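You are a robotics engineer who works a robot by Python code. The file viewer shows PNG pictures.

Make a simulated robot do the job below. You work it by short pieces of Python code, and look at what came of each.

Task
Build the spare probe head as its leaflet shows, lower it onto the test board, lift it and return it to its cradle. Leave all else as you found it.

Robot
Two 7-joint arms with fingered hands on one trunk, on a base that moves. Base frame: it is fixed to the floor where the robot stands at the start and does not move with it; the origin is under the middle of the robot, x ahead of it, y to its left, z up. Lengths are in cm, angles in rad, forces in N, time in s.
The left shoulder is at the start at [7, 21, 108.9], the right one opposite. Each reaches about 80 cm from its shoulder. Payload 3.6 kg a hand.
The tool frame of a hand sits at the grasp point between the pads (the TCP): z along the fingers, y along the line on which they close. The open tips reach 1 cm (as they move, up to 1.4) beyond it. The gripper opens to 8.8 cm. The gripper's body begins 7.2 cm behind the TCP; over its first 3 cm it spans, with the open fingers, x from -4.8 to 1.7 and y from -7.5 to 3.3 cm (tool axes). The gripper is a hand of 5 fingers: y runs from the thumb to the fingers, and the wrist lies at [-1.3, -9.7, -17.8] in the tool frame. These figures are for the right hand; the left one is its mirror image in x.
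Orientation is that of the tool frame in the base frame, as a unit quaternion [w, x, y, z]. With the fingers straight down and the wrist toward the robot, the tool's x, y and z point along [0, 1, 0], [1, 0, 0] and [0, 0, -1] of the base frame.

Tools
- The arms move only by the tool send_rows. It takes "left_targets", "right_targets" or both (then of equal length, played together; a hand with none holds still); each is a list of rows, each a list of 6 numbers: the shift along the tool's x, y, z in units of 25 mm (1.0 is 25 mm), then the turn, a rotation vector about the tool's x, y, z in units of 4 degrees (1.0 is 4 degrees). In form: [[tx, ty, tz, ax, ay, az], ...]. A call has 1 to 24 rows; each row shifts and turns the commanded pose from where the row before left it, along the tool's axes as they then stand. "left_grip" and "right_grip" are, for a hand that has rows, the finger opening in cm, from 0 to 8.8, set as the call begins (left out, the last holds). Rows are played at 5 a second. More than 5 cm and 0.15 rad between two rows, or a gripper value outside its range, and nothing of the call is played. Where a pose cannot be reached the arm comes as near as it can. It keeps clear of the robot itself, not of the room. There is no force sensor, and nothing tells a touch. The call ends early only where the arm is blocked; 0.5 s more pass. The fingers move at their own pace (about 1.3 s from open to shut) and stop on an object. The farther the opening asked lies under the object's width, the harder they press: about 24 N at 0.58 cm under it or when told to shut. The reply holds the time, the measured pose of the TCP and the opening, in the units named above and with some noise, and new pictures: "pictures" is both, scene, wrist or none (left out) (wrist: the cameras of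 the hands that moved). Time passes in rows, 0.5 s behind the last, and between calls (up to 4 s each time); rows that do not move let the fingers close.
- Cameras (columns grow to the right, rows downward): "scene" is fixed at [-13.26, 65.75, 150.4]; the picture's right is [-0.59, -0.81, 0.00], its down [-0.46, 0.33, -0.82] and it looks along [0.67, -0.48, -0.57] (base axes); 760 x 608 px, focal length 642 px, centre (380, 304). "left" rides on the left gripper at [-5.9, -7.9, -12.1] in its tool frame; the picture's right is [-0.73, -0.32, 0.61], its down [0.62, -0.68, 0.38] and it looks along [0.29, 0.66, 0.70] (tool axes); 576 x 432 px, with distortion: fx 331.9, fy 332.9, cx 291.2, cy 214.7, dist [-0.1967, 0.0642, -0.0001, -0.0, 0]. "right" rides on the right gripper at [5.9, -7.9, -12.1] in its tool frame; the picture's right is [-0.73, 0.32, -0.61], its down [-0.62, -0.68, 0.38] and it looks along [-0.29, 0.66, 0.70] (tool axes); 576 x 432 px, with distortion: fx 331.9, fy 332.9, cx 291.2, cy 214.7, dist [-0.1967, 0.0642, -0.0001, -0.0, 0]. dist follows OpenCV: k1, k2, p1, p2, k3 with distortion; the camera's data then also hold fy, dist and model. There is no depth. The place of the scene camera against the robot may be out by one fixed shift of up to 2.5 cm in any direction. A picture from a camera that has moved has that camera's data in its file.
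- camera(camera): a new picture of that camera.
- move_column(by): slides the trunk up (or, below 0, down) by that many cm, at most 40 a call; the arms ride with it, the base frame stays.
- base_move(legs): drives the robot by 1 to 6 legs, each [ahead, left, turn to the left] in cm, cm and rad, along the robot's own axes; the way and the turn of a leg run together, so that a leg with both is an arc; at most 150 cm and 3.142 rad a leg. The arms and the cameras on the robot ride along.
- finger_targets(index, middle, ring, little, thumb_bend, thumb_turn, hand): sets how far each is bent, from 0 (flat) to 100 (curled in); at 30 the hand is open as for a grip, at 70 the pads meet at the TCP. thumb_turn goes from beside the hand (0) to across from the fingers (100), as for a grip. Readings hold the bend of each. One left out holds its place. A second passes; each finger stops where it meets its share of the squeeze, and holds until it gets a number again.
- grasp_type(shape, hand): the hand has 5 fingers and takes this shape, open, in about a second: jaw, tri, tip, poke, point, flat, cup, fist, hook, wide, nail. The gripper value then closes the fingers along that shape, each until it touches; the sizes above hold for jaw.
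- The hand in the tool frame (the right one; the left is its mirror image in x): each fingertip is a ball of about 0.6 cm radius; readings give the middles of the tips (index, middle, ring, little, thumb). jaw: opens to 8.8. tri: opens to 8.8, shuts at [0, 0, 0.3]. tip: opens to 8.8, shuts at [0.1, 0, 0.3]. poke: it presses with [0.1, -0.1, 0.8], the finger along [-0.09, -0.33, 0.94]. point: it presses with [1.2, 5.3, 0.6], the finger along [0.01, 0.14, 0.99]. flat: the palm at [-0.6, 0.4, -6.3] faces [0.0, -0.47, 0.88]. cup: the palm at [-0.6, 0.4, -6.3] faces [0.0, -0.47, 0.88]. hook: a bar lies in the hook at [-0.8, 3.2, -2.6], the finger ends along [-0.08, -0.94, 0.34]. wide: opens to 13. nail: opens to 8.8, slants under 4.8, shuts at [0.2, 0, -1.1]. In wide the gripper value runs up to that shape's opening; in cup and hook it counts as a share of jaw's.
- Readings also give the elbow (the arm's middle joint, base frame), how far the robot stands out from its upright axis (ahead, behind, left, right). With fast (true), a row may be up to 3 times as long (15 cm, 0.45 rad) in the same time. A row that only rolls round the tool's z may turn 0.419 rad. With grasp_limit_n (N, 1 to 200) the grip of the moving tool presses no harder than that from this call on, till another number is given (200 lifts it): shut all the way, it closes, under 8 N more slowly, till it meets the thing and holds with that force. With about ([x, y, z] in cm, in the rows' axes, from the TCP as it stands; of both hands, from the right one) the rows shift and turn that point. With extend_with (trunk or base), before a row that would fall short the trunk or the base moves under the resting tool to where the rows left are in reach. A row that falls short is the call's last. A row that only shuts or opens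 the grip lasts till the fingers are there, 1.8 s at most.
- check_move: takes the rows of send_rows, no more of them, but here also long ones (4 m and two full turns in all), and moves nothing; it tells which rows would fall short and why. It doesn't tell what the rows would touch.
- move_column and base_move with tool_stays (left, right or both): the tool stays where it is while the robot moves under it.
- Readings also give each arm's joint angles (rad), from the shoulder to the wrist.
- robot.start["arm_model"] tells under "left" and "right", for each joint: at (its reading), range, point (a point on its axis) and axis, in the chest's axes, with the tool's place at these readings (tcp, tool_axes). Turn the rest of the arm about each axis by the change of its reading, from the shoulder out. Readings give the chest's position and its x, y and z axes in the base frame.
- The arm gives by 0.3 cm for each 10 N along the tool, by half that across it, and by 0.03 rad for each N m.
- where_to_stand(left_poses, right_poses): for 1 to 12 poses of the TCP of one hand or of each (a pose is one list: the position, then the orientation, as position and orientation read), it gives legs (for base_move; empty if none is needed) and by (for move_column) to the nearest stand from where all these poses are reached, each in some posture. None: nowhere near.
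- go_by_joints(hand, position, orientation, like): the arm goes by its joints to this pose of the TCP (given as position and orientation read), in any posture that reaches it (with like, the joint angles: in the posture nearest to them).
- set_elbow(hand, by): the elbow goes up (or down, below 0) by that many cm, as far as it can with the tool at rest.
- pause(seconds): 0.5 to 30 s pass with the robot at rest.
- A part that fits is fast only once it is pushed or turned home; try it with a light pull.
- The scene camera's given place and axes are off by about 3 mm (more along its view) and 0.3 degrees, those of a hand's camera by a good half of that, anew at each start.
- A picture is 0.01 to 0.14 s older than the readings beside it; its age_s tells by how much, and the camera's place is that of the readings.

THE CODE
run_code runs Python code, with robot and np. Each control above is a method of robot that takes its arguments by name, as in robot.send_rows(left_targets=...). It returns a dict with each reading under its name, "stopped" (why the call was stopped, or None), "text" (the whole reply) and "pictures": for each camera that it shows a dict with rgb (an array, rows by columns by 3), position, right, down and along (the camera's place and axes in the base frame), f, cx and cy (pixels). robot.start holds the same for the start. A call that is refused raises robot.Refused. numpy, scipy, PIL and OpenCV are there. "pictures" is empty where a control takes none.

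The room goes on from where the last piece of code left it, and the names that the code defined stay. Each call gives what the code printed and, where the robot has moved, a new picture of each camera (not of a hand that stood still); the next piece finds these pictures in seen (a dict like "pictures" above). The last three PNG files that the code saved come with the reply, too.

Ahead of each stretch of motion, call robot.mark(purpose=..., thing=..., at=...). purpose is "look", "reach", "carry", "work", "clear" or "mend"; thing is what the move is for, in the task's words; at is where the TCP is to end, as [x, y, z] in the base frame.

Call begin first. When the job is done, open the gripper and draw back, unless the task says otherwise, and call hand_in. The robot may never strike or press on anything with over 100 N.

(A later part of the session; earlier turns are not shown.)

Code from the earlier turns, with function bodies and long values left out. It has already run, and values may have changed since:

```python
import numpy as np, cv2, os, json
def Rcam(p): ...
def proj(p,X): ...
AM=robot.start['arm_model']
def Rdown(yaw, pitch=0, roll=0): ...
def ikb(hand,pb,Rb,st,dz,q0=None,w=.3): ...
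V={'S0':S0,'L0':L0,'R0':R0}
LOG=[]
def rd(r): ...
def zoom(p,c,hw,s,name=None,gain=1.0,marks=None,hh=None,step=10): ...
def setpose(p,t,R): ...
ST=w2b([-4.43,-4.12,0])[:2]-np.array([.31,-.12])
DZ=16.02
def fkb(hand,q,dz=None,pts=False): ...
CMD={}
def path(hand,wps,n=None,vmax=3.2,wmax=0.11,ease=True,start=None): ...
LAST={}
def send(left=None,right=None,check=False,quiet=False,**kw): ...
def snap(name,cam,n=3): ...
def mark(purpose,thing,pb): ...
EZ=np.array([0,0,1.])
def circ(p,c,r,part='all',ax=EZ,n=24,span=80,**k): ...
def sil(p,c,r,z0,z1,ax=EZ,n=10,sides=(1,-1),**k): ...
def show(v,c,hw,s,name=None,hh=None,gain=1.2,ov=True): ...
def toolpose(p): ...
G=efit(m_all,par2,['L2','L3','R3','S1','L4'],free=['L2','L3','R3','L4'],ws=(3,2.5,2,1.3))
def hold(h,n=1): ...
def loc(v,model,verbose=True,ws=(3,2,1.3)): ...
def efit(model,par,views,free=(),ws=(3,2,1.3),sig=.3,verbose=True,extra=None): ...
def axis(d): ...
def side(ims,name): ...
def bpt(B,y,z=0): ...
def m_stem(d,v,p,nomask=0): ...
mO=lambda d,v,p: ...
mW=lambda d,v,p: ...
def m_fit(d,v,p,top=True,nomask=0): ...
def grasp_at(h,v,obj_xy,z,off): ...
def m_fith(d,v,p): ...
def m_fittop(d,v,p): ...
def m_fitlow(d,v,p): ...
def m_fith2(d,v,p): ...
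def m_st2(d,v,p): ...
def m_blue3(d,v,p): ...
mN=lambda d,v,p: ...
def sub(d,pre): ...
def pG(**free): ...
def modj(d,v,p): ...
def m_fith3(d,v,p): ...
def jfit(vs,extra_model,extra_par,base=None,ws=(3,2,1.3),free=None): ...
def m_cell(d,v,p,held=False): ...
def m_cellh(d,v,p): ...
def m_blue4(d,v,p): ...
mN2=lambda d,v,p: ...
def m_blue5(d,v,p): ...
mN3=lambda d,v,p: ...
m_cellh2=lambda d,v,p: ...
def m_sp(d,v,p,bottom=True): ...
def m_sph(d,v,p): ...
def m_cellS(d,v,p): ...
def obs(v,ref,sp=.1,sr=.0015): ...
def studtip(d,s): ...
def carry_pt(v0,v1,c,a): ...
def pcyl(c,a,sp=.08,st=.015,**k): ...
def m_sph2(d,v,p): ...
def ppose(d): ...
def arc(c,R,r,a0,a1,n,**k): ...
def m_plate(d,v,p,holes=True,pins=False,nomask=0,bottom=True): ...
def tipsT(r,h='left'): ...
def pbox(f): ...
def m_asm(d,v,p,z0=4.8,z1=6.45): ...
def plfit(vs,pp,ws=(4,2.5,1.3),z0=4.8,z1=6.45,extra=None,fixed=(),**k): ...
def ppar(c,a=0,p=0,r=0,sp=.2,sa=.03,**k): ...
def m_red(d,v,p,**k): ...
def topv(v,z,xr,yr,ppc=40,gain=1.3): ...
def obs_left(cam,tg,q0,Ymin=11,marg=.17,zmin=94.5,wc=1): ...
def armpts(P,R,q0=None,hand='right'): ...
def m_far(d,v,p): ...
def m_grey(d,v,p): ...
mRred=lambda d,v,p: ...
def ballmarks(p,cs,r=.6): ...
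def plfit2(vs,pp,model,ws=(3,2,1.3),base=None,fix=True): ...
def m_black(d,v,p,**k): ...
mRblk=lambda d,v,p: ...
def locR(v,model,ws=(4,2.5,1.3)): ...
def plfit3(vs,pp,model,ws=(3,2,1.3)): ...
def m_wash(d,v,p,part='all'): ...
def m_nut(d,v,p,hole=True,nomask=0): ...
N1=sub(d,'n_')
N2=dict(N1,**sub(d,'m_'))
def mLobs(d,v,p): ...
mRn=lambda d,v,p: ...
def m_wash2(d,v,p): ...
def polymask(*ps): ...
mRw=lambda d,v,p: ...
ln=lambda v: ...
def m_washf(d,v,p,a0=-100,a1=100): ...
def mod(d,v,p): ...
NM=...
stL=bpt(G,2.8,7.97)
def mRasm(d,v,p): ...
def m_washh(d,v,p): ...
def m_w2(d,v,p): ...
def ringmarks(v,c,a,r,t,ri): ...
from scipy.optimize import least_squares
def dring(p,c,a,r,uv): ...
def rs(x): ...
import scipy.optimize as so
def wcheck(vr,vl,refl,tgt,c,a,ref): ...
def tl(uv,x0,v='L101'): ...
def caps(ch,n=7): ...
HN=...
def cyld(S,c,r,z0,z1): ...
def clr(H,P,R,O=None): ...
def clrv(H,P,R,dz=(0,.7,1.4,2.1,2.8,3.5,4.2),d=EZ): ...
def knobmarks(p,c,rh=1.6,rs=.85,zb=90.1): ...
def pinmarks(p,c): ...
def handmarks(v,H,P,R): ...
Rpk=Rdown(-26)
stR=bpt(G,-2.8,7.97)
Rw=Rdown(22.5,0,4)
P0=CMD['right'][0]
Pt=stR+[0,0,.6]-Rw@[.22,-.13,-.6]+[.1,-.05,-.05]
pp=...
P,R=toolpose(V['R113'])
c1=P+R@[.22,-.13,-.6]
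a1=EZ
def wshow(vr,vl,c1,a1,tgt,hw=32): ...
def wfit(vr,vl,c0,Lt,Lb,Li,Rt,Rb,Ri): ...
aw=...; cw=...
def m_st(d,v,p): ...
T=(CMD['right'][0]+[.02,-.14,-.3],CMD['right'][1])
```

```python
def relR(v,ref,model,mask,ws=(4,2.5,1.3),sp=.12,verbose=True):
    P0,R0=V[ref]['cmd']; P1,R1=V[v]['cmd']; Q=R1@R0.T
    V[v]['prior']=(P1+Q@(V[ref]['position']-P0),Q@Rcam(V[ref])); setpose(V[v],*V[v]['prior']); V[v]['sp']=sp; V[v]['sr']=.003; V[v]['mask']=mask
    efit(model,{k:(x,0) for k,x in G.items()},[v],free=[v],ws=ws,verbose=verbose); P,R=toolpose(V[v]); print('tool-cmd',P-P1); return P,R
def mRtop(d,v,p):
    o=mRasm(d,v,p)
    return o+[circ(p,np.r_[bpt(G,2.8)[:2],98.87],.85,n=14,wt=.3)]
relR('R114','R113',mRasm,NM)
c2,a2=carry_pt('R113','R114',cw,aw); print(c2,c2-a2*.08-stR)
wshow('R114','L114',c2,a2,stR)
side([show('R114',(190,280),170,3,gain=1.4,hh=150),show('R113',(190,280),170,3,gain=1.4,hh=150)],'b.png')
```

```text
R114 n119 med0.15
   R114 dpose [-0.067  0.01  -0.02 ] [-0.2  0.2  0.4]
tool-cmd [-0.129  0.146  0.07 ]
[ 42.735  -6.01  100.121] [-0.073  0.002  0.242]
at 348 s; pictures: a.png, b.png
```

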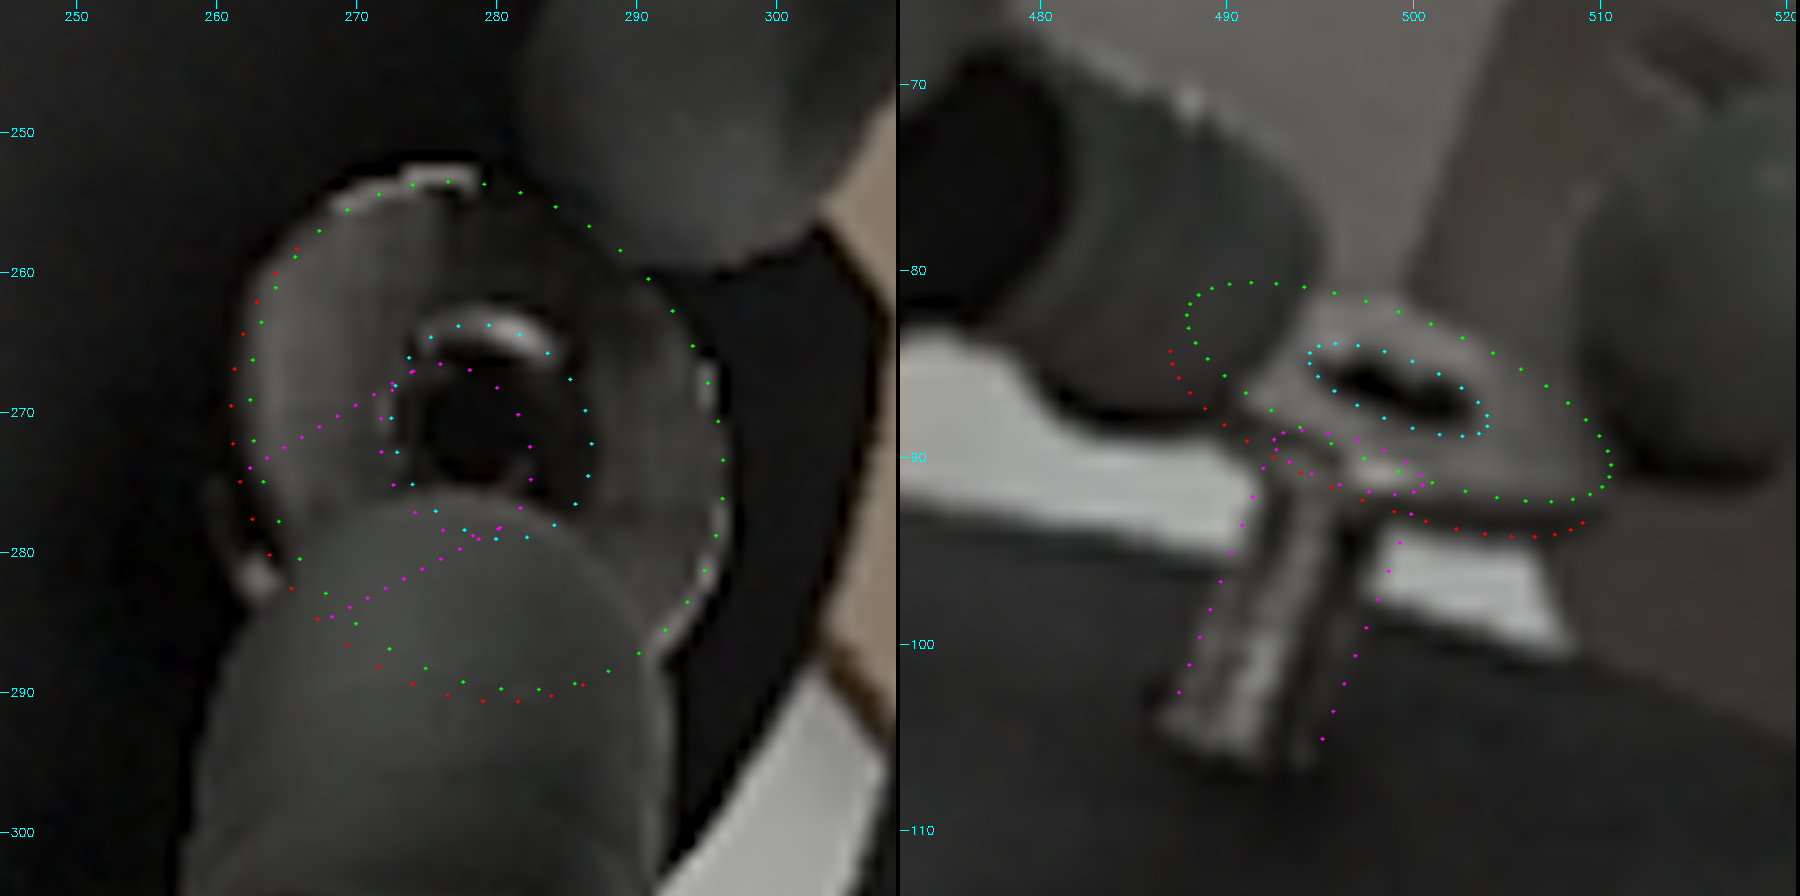

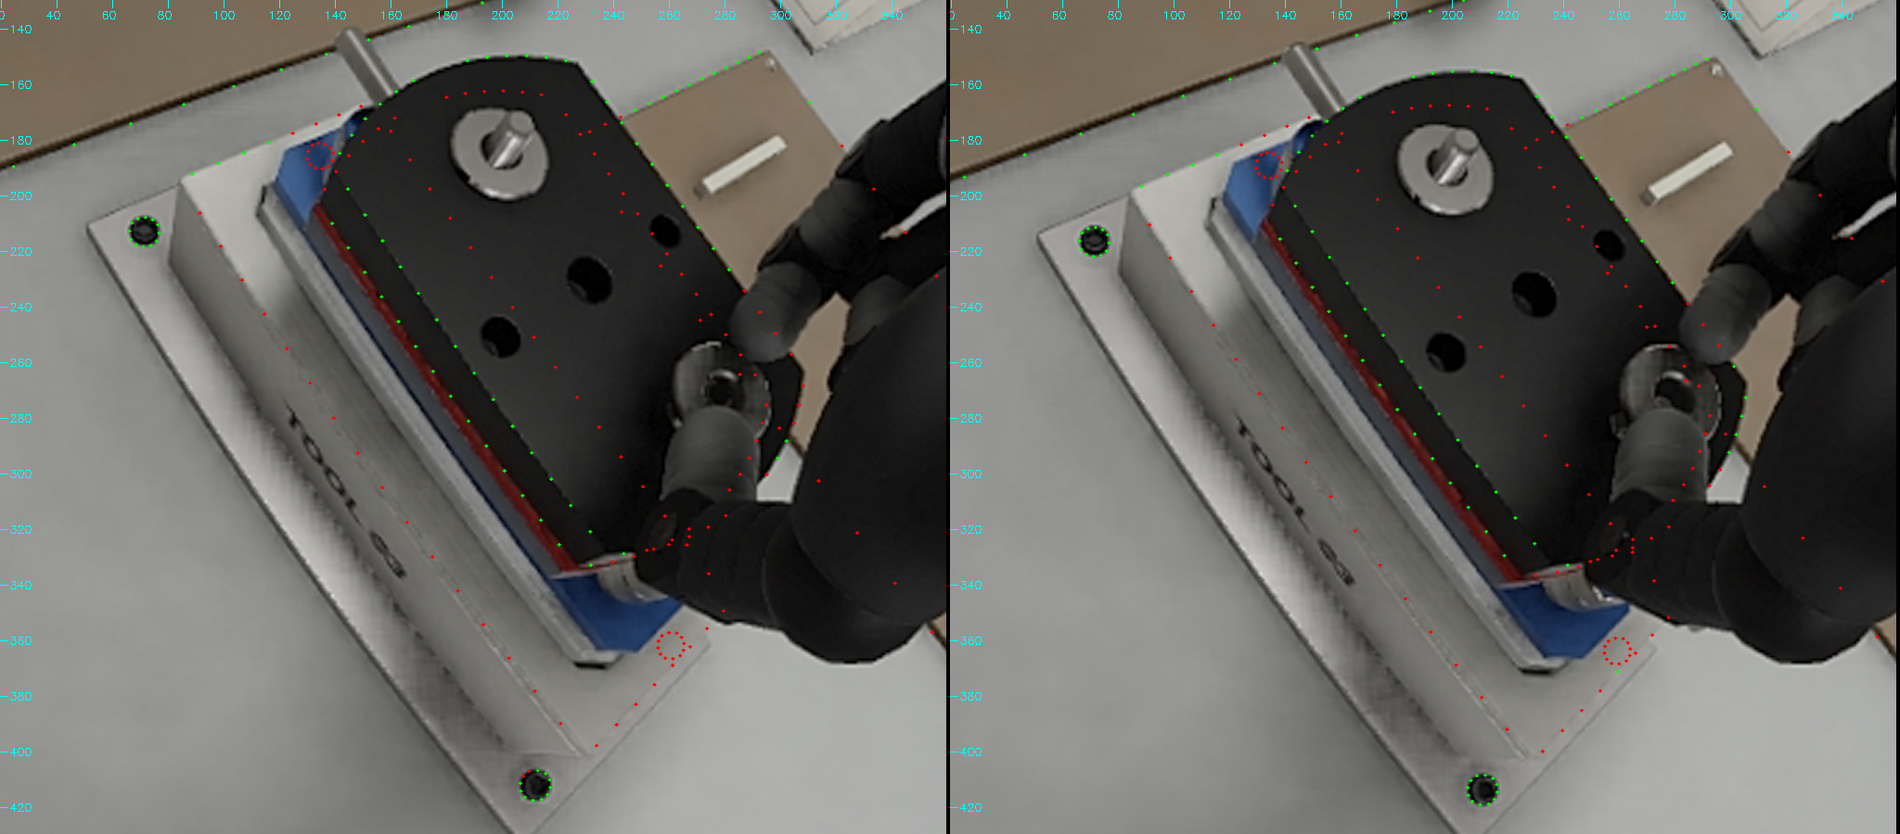

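```python
P0,Rw=CMD['right']
T1=(P0+[.07,0,-.12],Rw); T2=(P0+[.07,0,-.8],Rw)
send(right=[T1]+path('right',[T2],n=3,ease=False,start=T1))
snap('R115','right'); snap('L115','left'); obs('L115','L114'); loc('L115',mLobs,verbose=False)
relR('R115','R114',mRasm,NM,verbose=False); c2,a2=carry_pt('R113','R115',cw,aw); print(c2,c2-a2*.08-stR)
wshow('R115','L115',c2,a2,stR)
```

```text
right cmd [43.193 -6.321 98.636] err [0.019 0.086 0.254] rot mrad [ 2. -3.  1.] w 1.17 mg 0.46 j4 chest z 124.36
tool-cmd [-0.113  0.052  0.191]
[42.822 -6.104 99.442] [ 0.013 -0.092 -0.437]
at 349 s; pictures: scene, right, a.png
```

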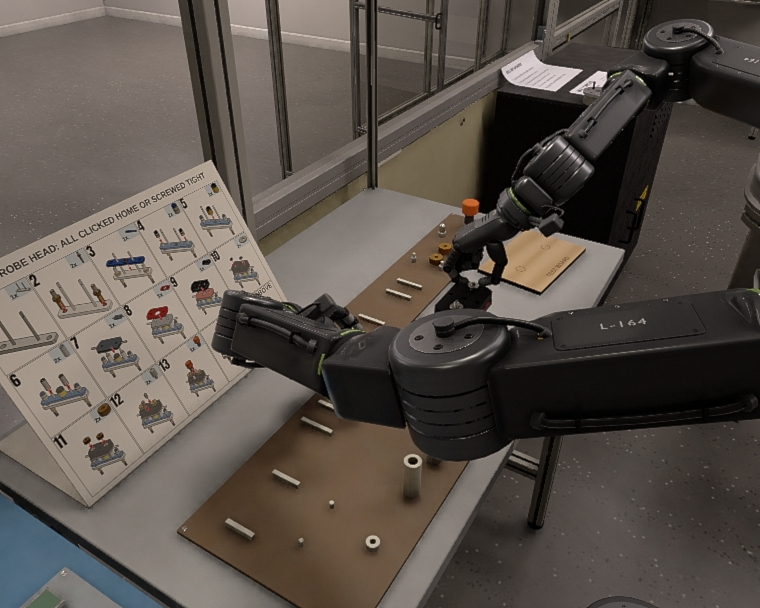

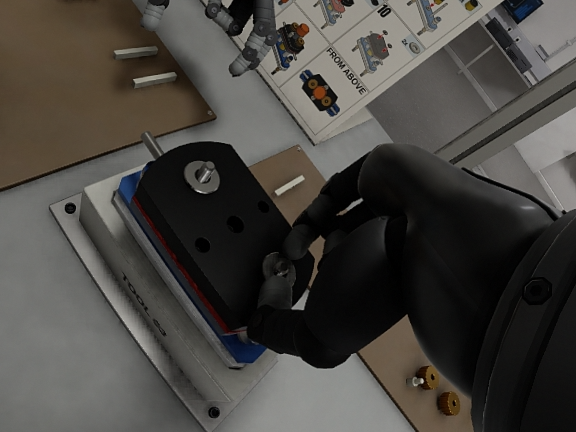

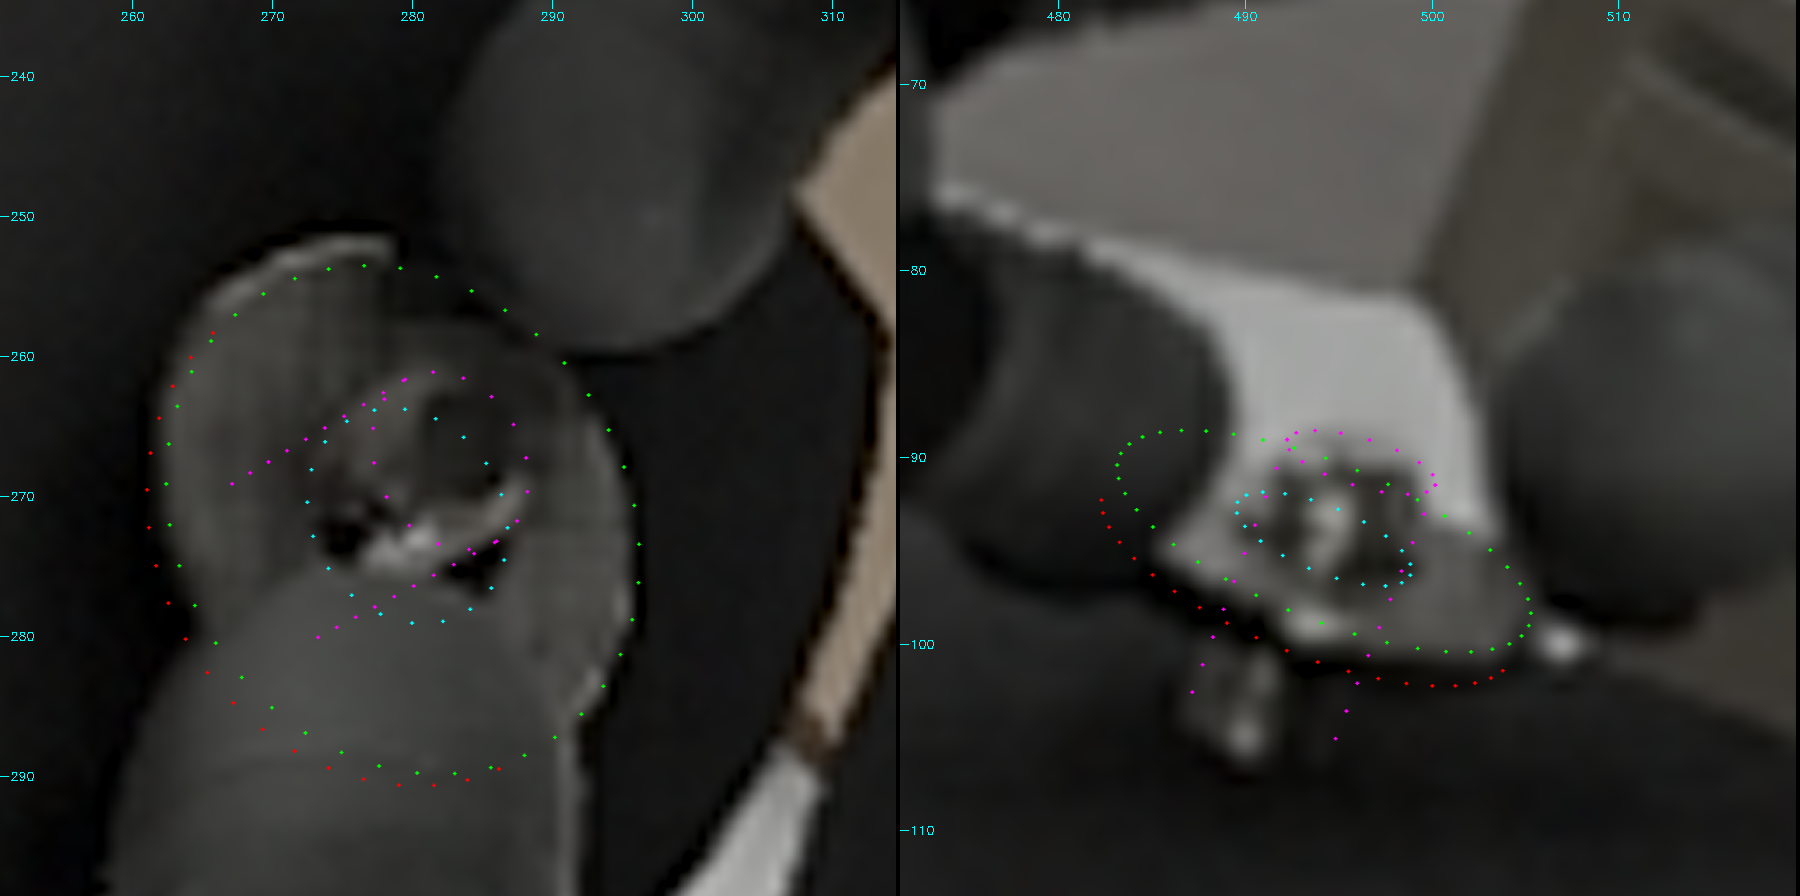

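```python
P0,Rw=CMD['right']
T1=(P0+[0,.03,-.45],Rw)
send(right=path('right',[T1],n=2,ease=False),quiet=True)
mark('clear','washer',T1[0]+[1,-2,5])
send(right=hold('right',2)+path('right',[(T1[0]+[0,0,2.2],Rw),(T1[0]+[1,-2,5],Rdown(24))],n=5),right_grip=2.7)
snap('R116','right'); snap('L116','left'); obs('L116','L115'); loc('L116',mLobs,verbose=False)
relR('R116','R115',mRasm,NM)
side([show('R116',(stR+stL)/2,80,5,ov=False),show('L116',(stR+stL)/2,55,8,ov=False,gain=1.6)],'a.png')
def jr(P,R,q0):
    o=ikb('right',P+[-.3,-.25,.6],R,ST,DZ,q0=q0); q=o[0] if isinstance(o,tuple) else o
    P_,R_,J=fkb('right',q,pts=True); lo,hi=np.array(AM['right']['range']).T; m=np.minimum(q-lo,hi-q)
    return q,m.min(),m.argmin()+1,np.linalg.norm(P_-P-[-.3,-.25,.6]),J
print(np.array(AM['right']['range']).T)
for sgn in (1,-1):
    q=np.array(LAST['right_joint angles'])
    for yaw in range(22,22+sgn*150,sgn*15):
        q,m,j,e,J=jr(stL+[0,0,.6],Rdown(yaw),q); print(yaw,q.round(2),'mg %.2f j%d e%.2f'%(m,j,e),J[3].round(0))
```

```text
right cmd [ 44.193  -8.291 103.186] err [-0.017  0.052  0.114] rot mrad [ 1.  1. -1.] w 2.69 mg 0.44 j6 chest z 124.32
R116 n143 med0.18
   R116 dpose [ 0.04   0.006 -0.069] [0.2 3.9 0.3]
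tool-cmd [-0.127  0.072  0.077]
[[-1.152 -0.401 -2.566  0.035 -2.862 -1.414 -3.002]
 [ 2.967  2.566  2.566  2.513  2.862  1.414  3.002]]
22 [ 1.73  0.41 -1.95  1.98  0.9  -1.04  1.45] mg 0.37 j6 e0.00 [ 30. -33. 129.]
37 [ 1.59  0.51 -1.8   1.96  0.95 -0.96  1.04] mg 0.45 j6 e0.00 [ 29. -35. 125.]
52 [ 1.49  0.55 -1.67  1.9   1.12 -0.89  0.59] mg 0.52 j6 e0.00 [ 29. -37. 122.]
67 [ 1.44  0.56 -1.6   1.82  1.36 -0.86  0.13] mg 0.56 j6 e0.00 [ 28. -37. 121.]
82 [ 1.43  0.54 -1.58  1.71  1.63 -0.89 -0.32] mg 0.53 j6 e0.00 [ 29. -36. 121.]
97 [ 1.45  0.49 -1.6   1.59  1.88 -0.97 -0.73] mg 0.44 j6 e0.00 [ 29. -35. 121.]
112 [ 1.49  0.41 -1.66  1.45  2.08 -1.09 -1.09] mg 0.33 j6 e0.00 [ 30. -33. 123.]
127 [ 1.56  0.32 -1.75  1.31  2.26 -1.22 -1.41] mg 0.19 j6 e0.00 [ 31. -30. 124.]
142 [ 1.61  0.21 -1.87  1.17  2.39 -1.36 -1.7 ] mg 0.06 j6 e0.01 [ 32. -27. 125.]
157 [ 1.79  0.01 -2.27  1.04  2.77 -1.41 -2.12] mg 0.00 j6 e0.04 [ 31. -21. 130.]
22 [ 1.73  0.41 -1.95  1.98  0.9  -1.04  1.45] mg 0.37 j6 e0.00 [ 30. -33. 129.]
7 [ 1.87  0.27 -2.09  1.96  0.97 -1.11  1.81] mg 0.31 j6 e0.00 [ 30. -29. 133.]
-8 [ 1.98  0.12 -2.19  1.91  1.12 -1.15  2.09] mg 0.26 j6 e0.00 [ 30. -24. 136.]
-23 [ 2.04 -0.01 -2.25  1.83  1.32 -1.19  2.28] mg 0.22 j6 e0.00 [ 29. -20. 137.]
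-38 [ 2.07 -0.12 -2.29  1.73  1.53 -1.23  2.41] mg 0.18 j6 e0.00 [ 28. -17. 138.]
-53 [ 2.08 -0.2  -2.33  1.61  1.74 -1.29  2.51] mg 0.13 j6 e0.00 [ 28. -15. 138.]
-68 [ 2.06 -0.27 -2.37  1.47  1.93 -1.36  2.6 ] mg 0.05 j6 e0.00 [ 28. -13. 137.]
-83 [ 2.05 -0.34 -2.45  1.33  2.15 -1.41  2.68] mg 0.00 j6 e0.01 [ 27. -11. 136.]
-98 [ 2.07 -0.4  -2.57  1.25  2.39 -1.41  2.76] mg 0.00 j2 e0.27 [ 26. -10. 136.]
-113 [ 2.06 -0.36 -2.57  1.24  2.5  -1.41  2.93] mg 0.00 j6 e0.81 [ 27. -11. 136.]
at 353 s; pictures: scene, right, a.png
```

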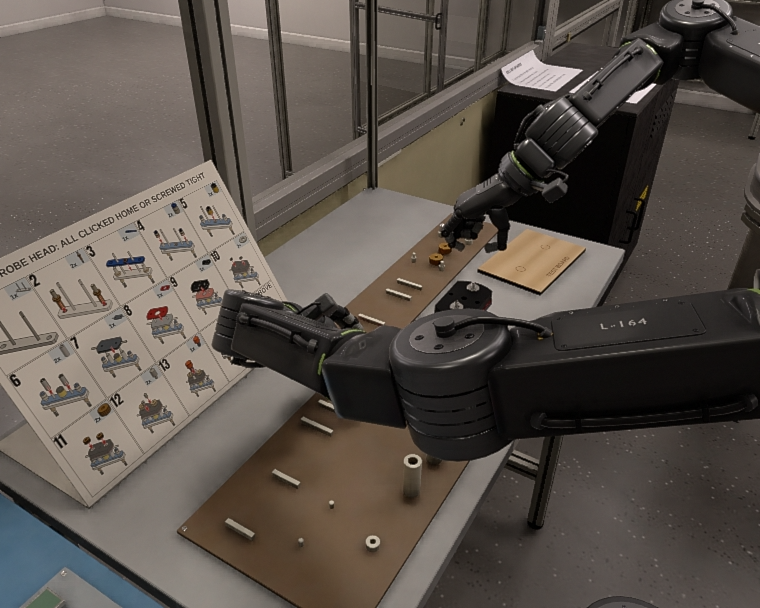

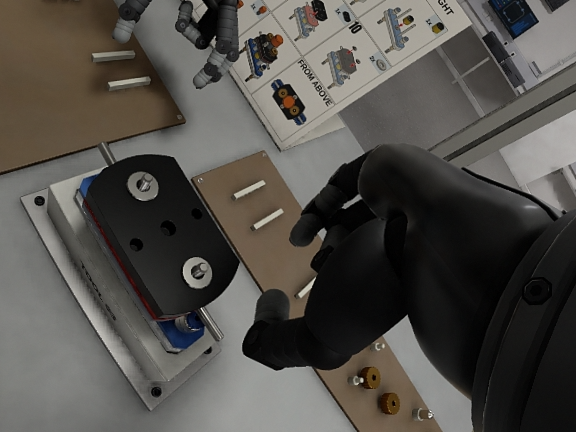

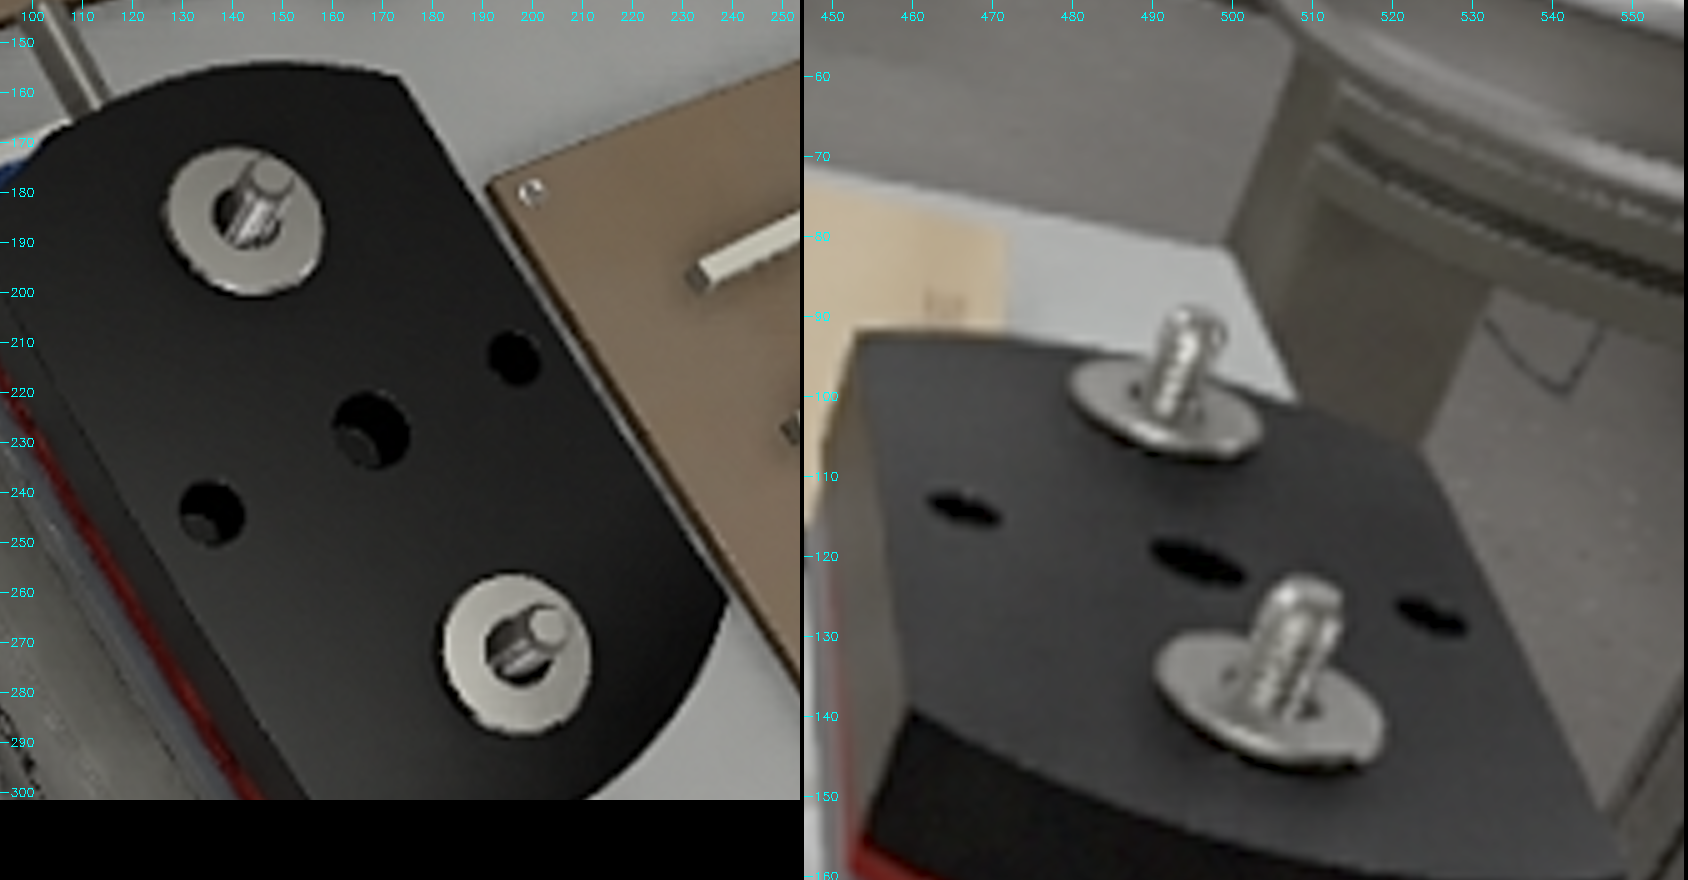

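```python
def m_w3(d,v,p):
    c=np.array([d['x'],d['y'],d['z']]); a=axis(d)
    return [circ(p,c,d['r'],(95,140),ax=a,n=5,nomask=1),circ(p,c,d['r'],(220,265),ax=a,n=5,nomask=1),circ(p,c-a*d['t'],d['r'],'front',ax=a,n=12,span=80,nomask=1)]
for s_ in (stL,stR):
    Wq=efit(m_w3,dict(x=(s_[0],.08),y=(s_[1],.08),z=(98.9,.1),tx=(0,.05),ty=(0,.05),r=(.85,.01),t=(.13,.02)),['R116','L116'],ws=(3,2,1.3))
side([show('R116',stR-[0,0,.9],28,16),show('L116',stR-[0,0,.9],20,22)],'a.png')
for k in ['R104','R116','R108']:
    print(k)
side([zoom(V['R104'],(320,70),70,6,gain=1.2),zoom(V['S108'],(130,430),70,6,gain=1.2)],'b.png')
print([k for k in V if k.startswith('L')][:12])
```

```text
R116 n22 med0.20 | L116 n22 med0.13
  x=42.714(5) y=-0.451(6) z=98.995(9) tx=0.005(10) ty=-0.022(12) r=0.853(5) t=0.112(15)
R116 n22 med0.15 | L116 n22 med0.15
  x=42.839(6) y=-6.068(5) z=98.993(10) tx=0.011(11) ty=-0.027(15) r=0.849(4) t=0.113(16)
R104
R116
R108
['L0', 'L1', 'L2', 'L3', 'L4', 'L5', 'L6', 'L7', 'L8', 'L9', 'L10', 'L11']
at 353 s; pictures: a.png, b.png
```

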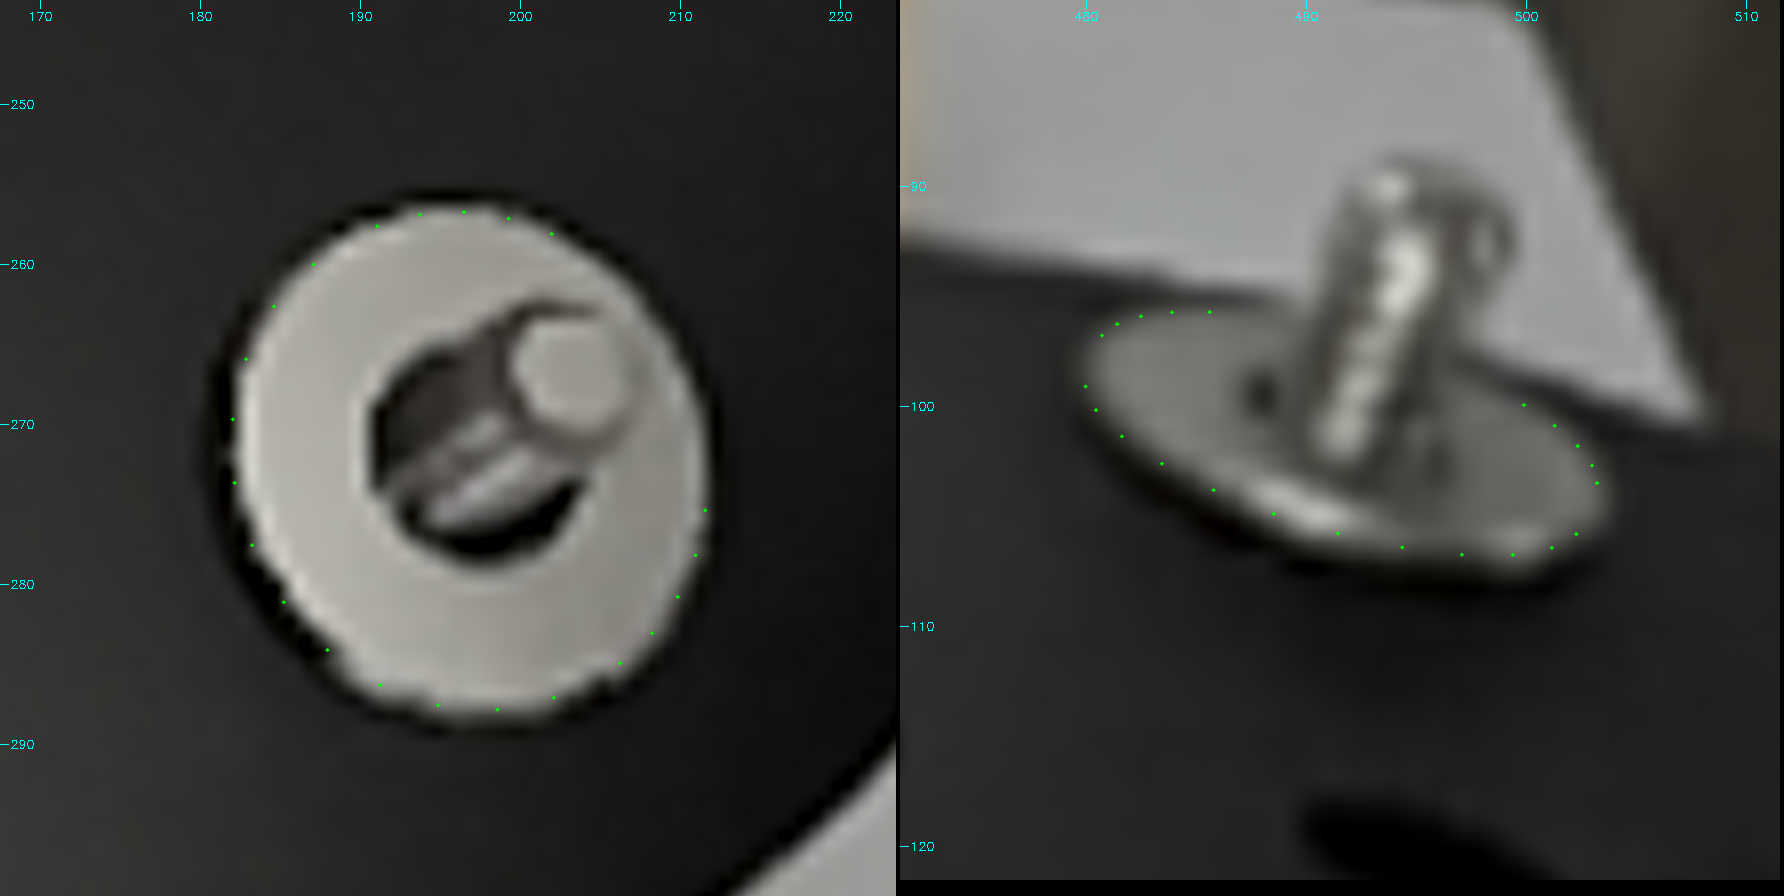

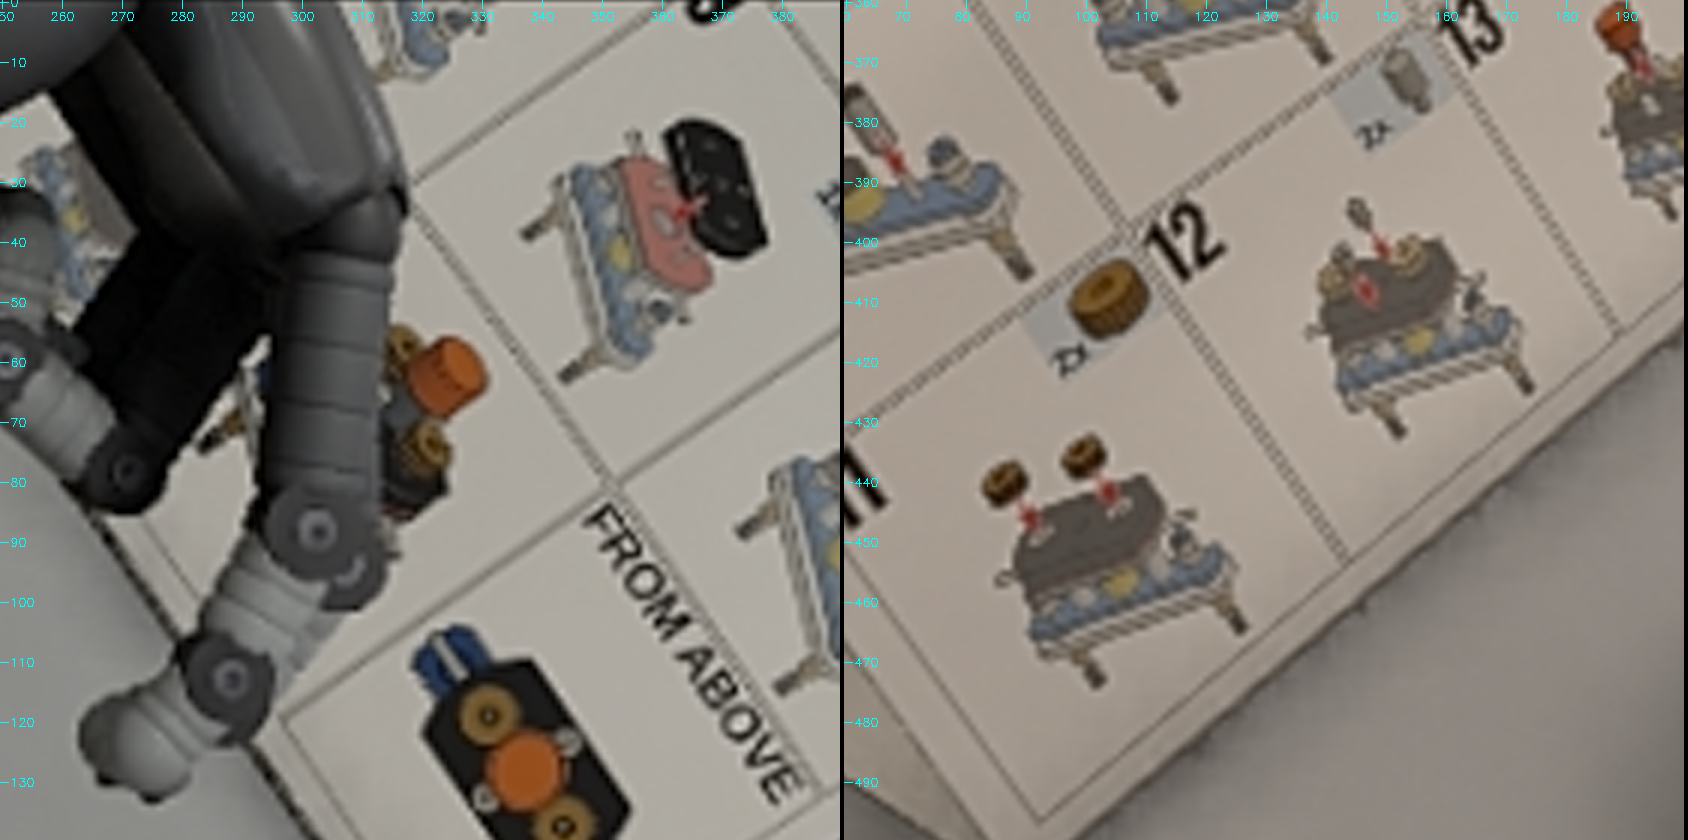

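```python
print(N1,N2)
n1=np.array([N1['x'],N1['y'],N1['z']]); n2=np.array([N2['x'],N2['y'],N2['z']])
def nutmarks(p,c,a=EZ,h=1.07): return [(proj(p,circ(p,c,1.275,ax=a,n=24)['P']),(0,255,0)),(proj(p,circ(p,c-a*h,1.275,'front',ax=a,n=12)['P']),(255,0,0)),(proj(p,circ(p,c,.33,ax=a,n=10)['P']),(0,255,255))]
side([zoom(V[v],proj(V[v],c-[0,0,.6])[0],h,400/h,gain=1.8,marks=nutmarks(V[v],c)) for v,c,h in [('R110',n2,45),('R112',n2,45),('L116',n1,16)]],'a.png')
side([zoom(V[v],proj(V[v],c-[0,0,.6])[0],h,400/h,gain=1.8,marks=nutmarks(V[v],c)) for v,c,h in [('R93',n1,40),('R110',n1,55),('S109',n1,14)]],'b.png')
```

```text
{'x': np.float64(59.43546726962669), 'y': np.float64(-27.59433312098299), 'z': np.float64(88.21665089909649), 'tx': np.float64(0.0), 'ty': np.float64(0.0), 'r': np.float64(1.2751413704625933), 'h': np.float64(1.0714042746205763), 'ri': np.float64(0.33820919276320954)} {'x': np.float64(59.85841891236324), 'y': np.float64(-32.21669976174081), 'z': np.float64(88.21665089909649), 'tx': np.float64(0.0), 'ty': np.float64(0.0), 'r': np.float64(1.2751413704625933), 'h': np.float64(1.0714042746205763), 'ri': np.float64(0.33820919276320954)}
at 353 s; pictures: a.png, b.png
```

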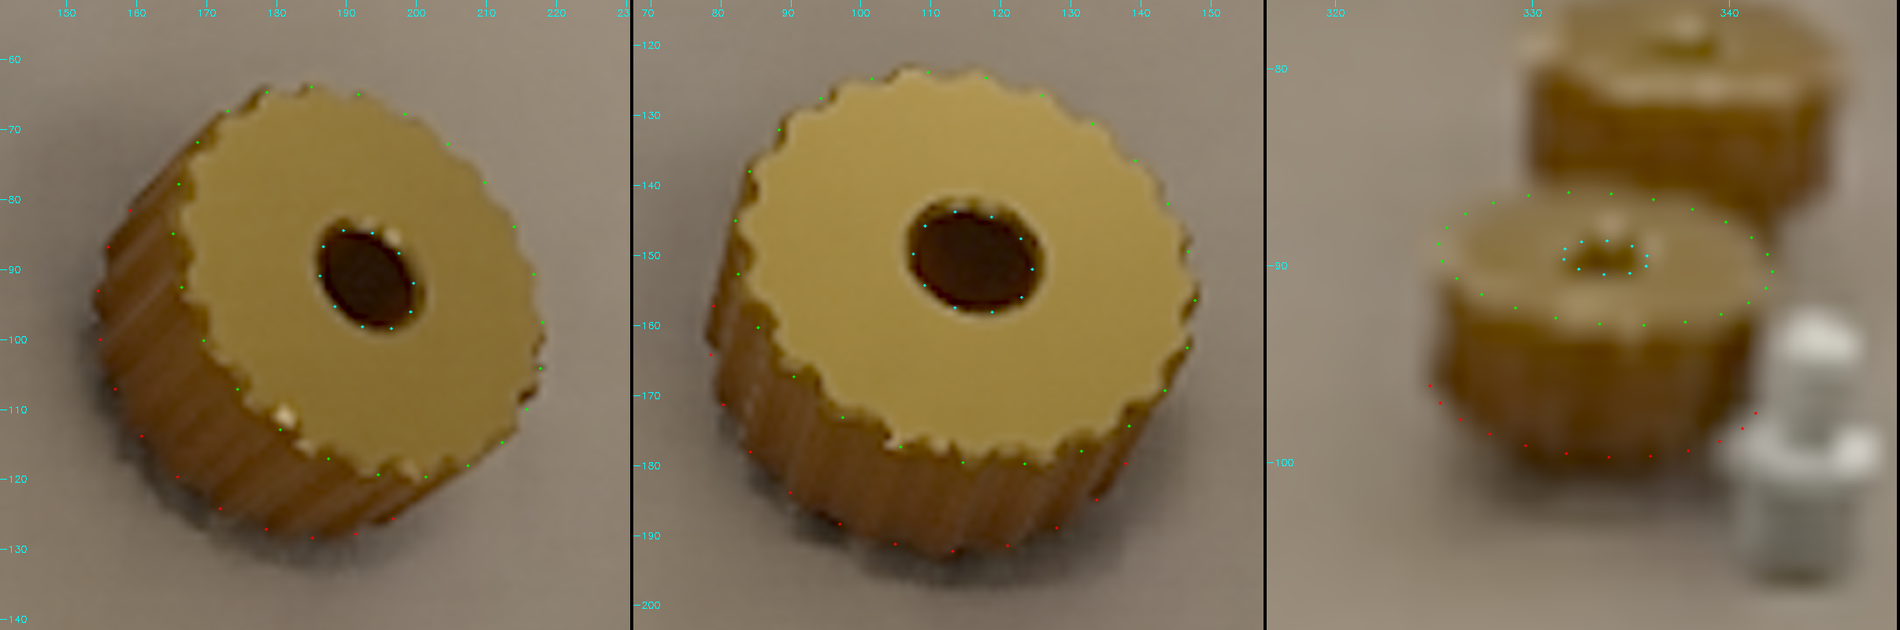

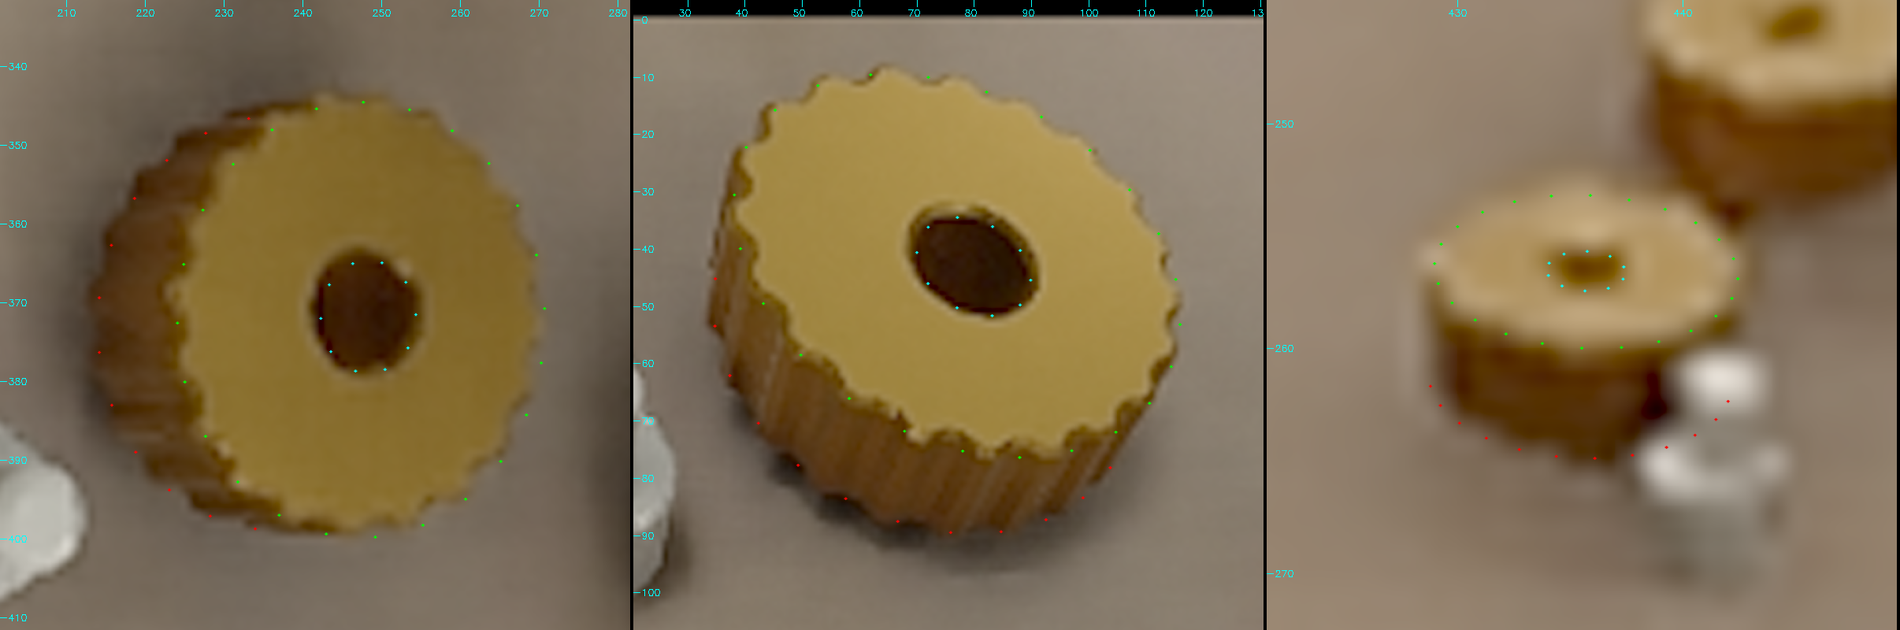

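```python
print([(l['right_gripper_width'],l['right_fingertips'][0],l['right_fingertips'][1],l['right_fingertips'][4]) for l in LOG if l.get('right_shape')=='tri' and 1.5<l['right_gripper_width']<4.5][:6])
Rt=Rdown(48); Pg=np.r_[n1[:2],88.08]-Rt@[0,.06,0]
mark('reach','thumb nut',Pg)
r=robot.grasp_type(shape='tri',hand='right'); LAST.update(rd(r))
hov=Pg+[.15,-.08,1.7]
pp=path('right',[(np.array([52,-19,101.]),Rdown(36)),(hov+[-.5,.5,3.5],Rt),(hov,Rt)],n=15)
send(right=pp,right_grip=3.7,grasp_limit_n=12)
snap('R117','right'); snap('L117','left'); obs('L117','L116'); loc('L117',mLobs,verbose=False)
print(LAST['right_fingertips'])
side([V['R117']['rgb'],show('L117',n1+[0,0,1],45,9,ov=False,gain=1.5)],'a.png')
```

```text
[(4.27, [0.8, 2.8, 0.35], [-0.62, 2.9, 0.25], [0.03, -2.89, 0.14]), (2.77, [0.67, 1.96, 0.37], [-0.67, 2.03, 0.3], [-0.08, -2.12, 0.3]), (2.45, [0.69, 1.79, 0.37], [-0.69, 1.79, 0.27], [-0.05, -1.9, 0.29]), (2.08, [0.79, 1.68, 0.38], [-0.84, 1.67, 0.31], [0.07, -1.84, 0.24]), (2.08, [0.79, 1.68, 0.38], [-0.84, 1.67, 0.31], [0.07, -1.84, 0.24])]
right cmd [ 59.545 -27.719  89.78 ] err [-0.089  0.164 -0.02 ] rot mrad [-3. -1. -1.] w 3.7 mg 0.68 j6 chest z 124.39
[[0.72, 2.41, 0.29], [-0.72, 2.5, 0.3], [-2.09, -0.58, -4.77], [-3.09, -0.72, -5.19], [0.06, -2.52, 0.09]]
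at 358 s; pictures: scene, right, a.png
```

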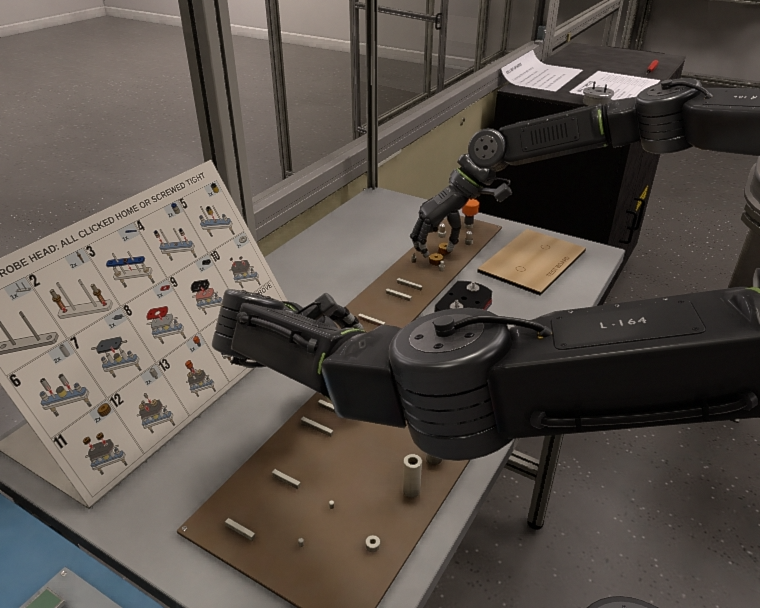

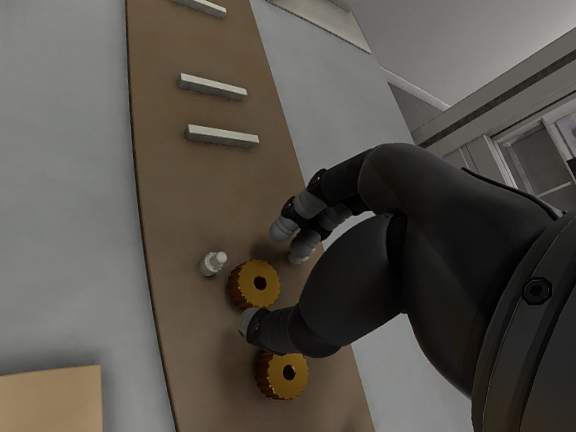

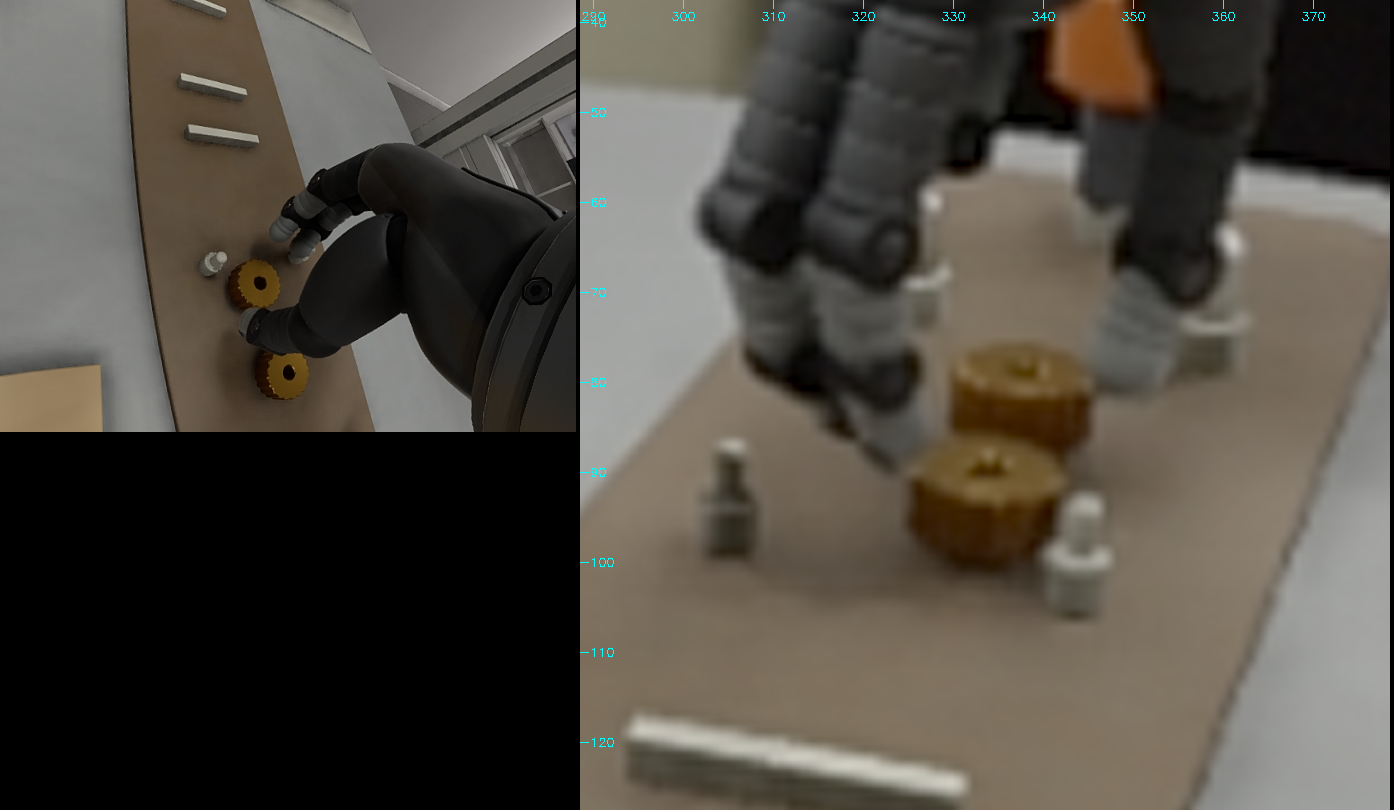

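```python
TM=polymask([(266,232),(285,200),(320,165),(380,138),(470,160),(576,215),(576,432),(470,432),(465,380),(410,320),(350,350),(315,362),(262,350),(234,335),(238,308),(296,300),(300,268),(285,262)])
V['R117']['mask']=TM
efit(mRn,{k:(x,0) for k,x in G.items()},['R117'],free=['R117'],ws=(5,3,1.3)); P,R=toolpose(V['R117']); print(P-CMD['right'][0])
nk=dict(r=(1.275,.01),h=(1.1,.05),ri=(.34,.01))
Nf=efit(m_nut,dict(x=(n1[0],.1),y=(n1[1],.1),z=(n1[2],.03),tx=(0,0),ty=(0,0),**nk),['R117','L117'],ws=(3,2,1.3))
nc=np.array([Nf['x'],Nf['y'],Nf['z']]); print(R.T@(nc-P))
side([show('R117',nc,45,9),show('L117',nc,20,20)],'a.png')
```

```text
R117 n95 med0.32
   R117 dpose [-0.202 -0.06   0.019] [-0.6  0.8 -1.8]
[-0.173  0.123  0.144]
R117 n41 med0.45 | L117 n50 med0.29
  x=59.450(8) y=-27.568(6) z=88.193(10) r=1.251(5) h=1.111(28) ri=0.354(5)
[-0.036  0.079  1.732]
at 358 s; pictures: a.png
```

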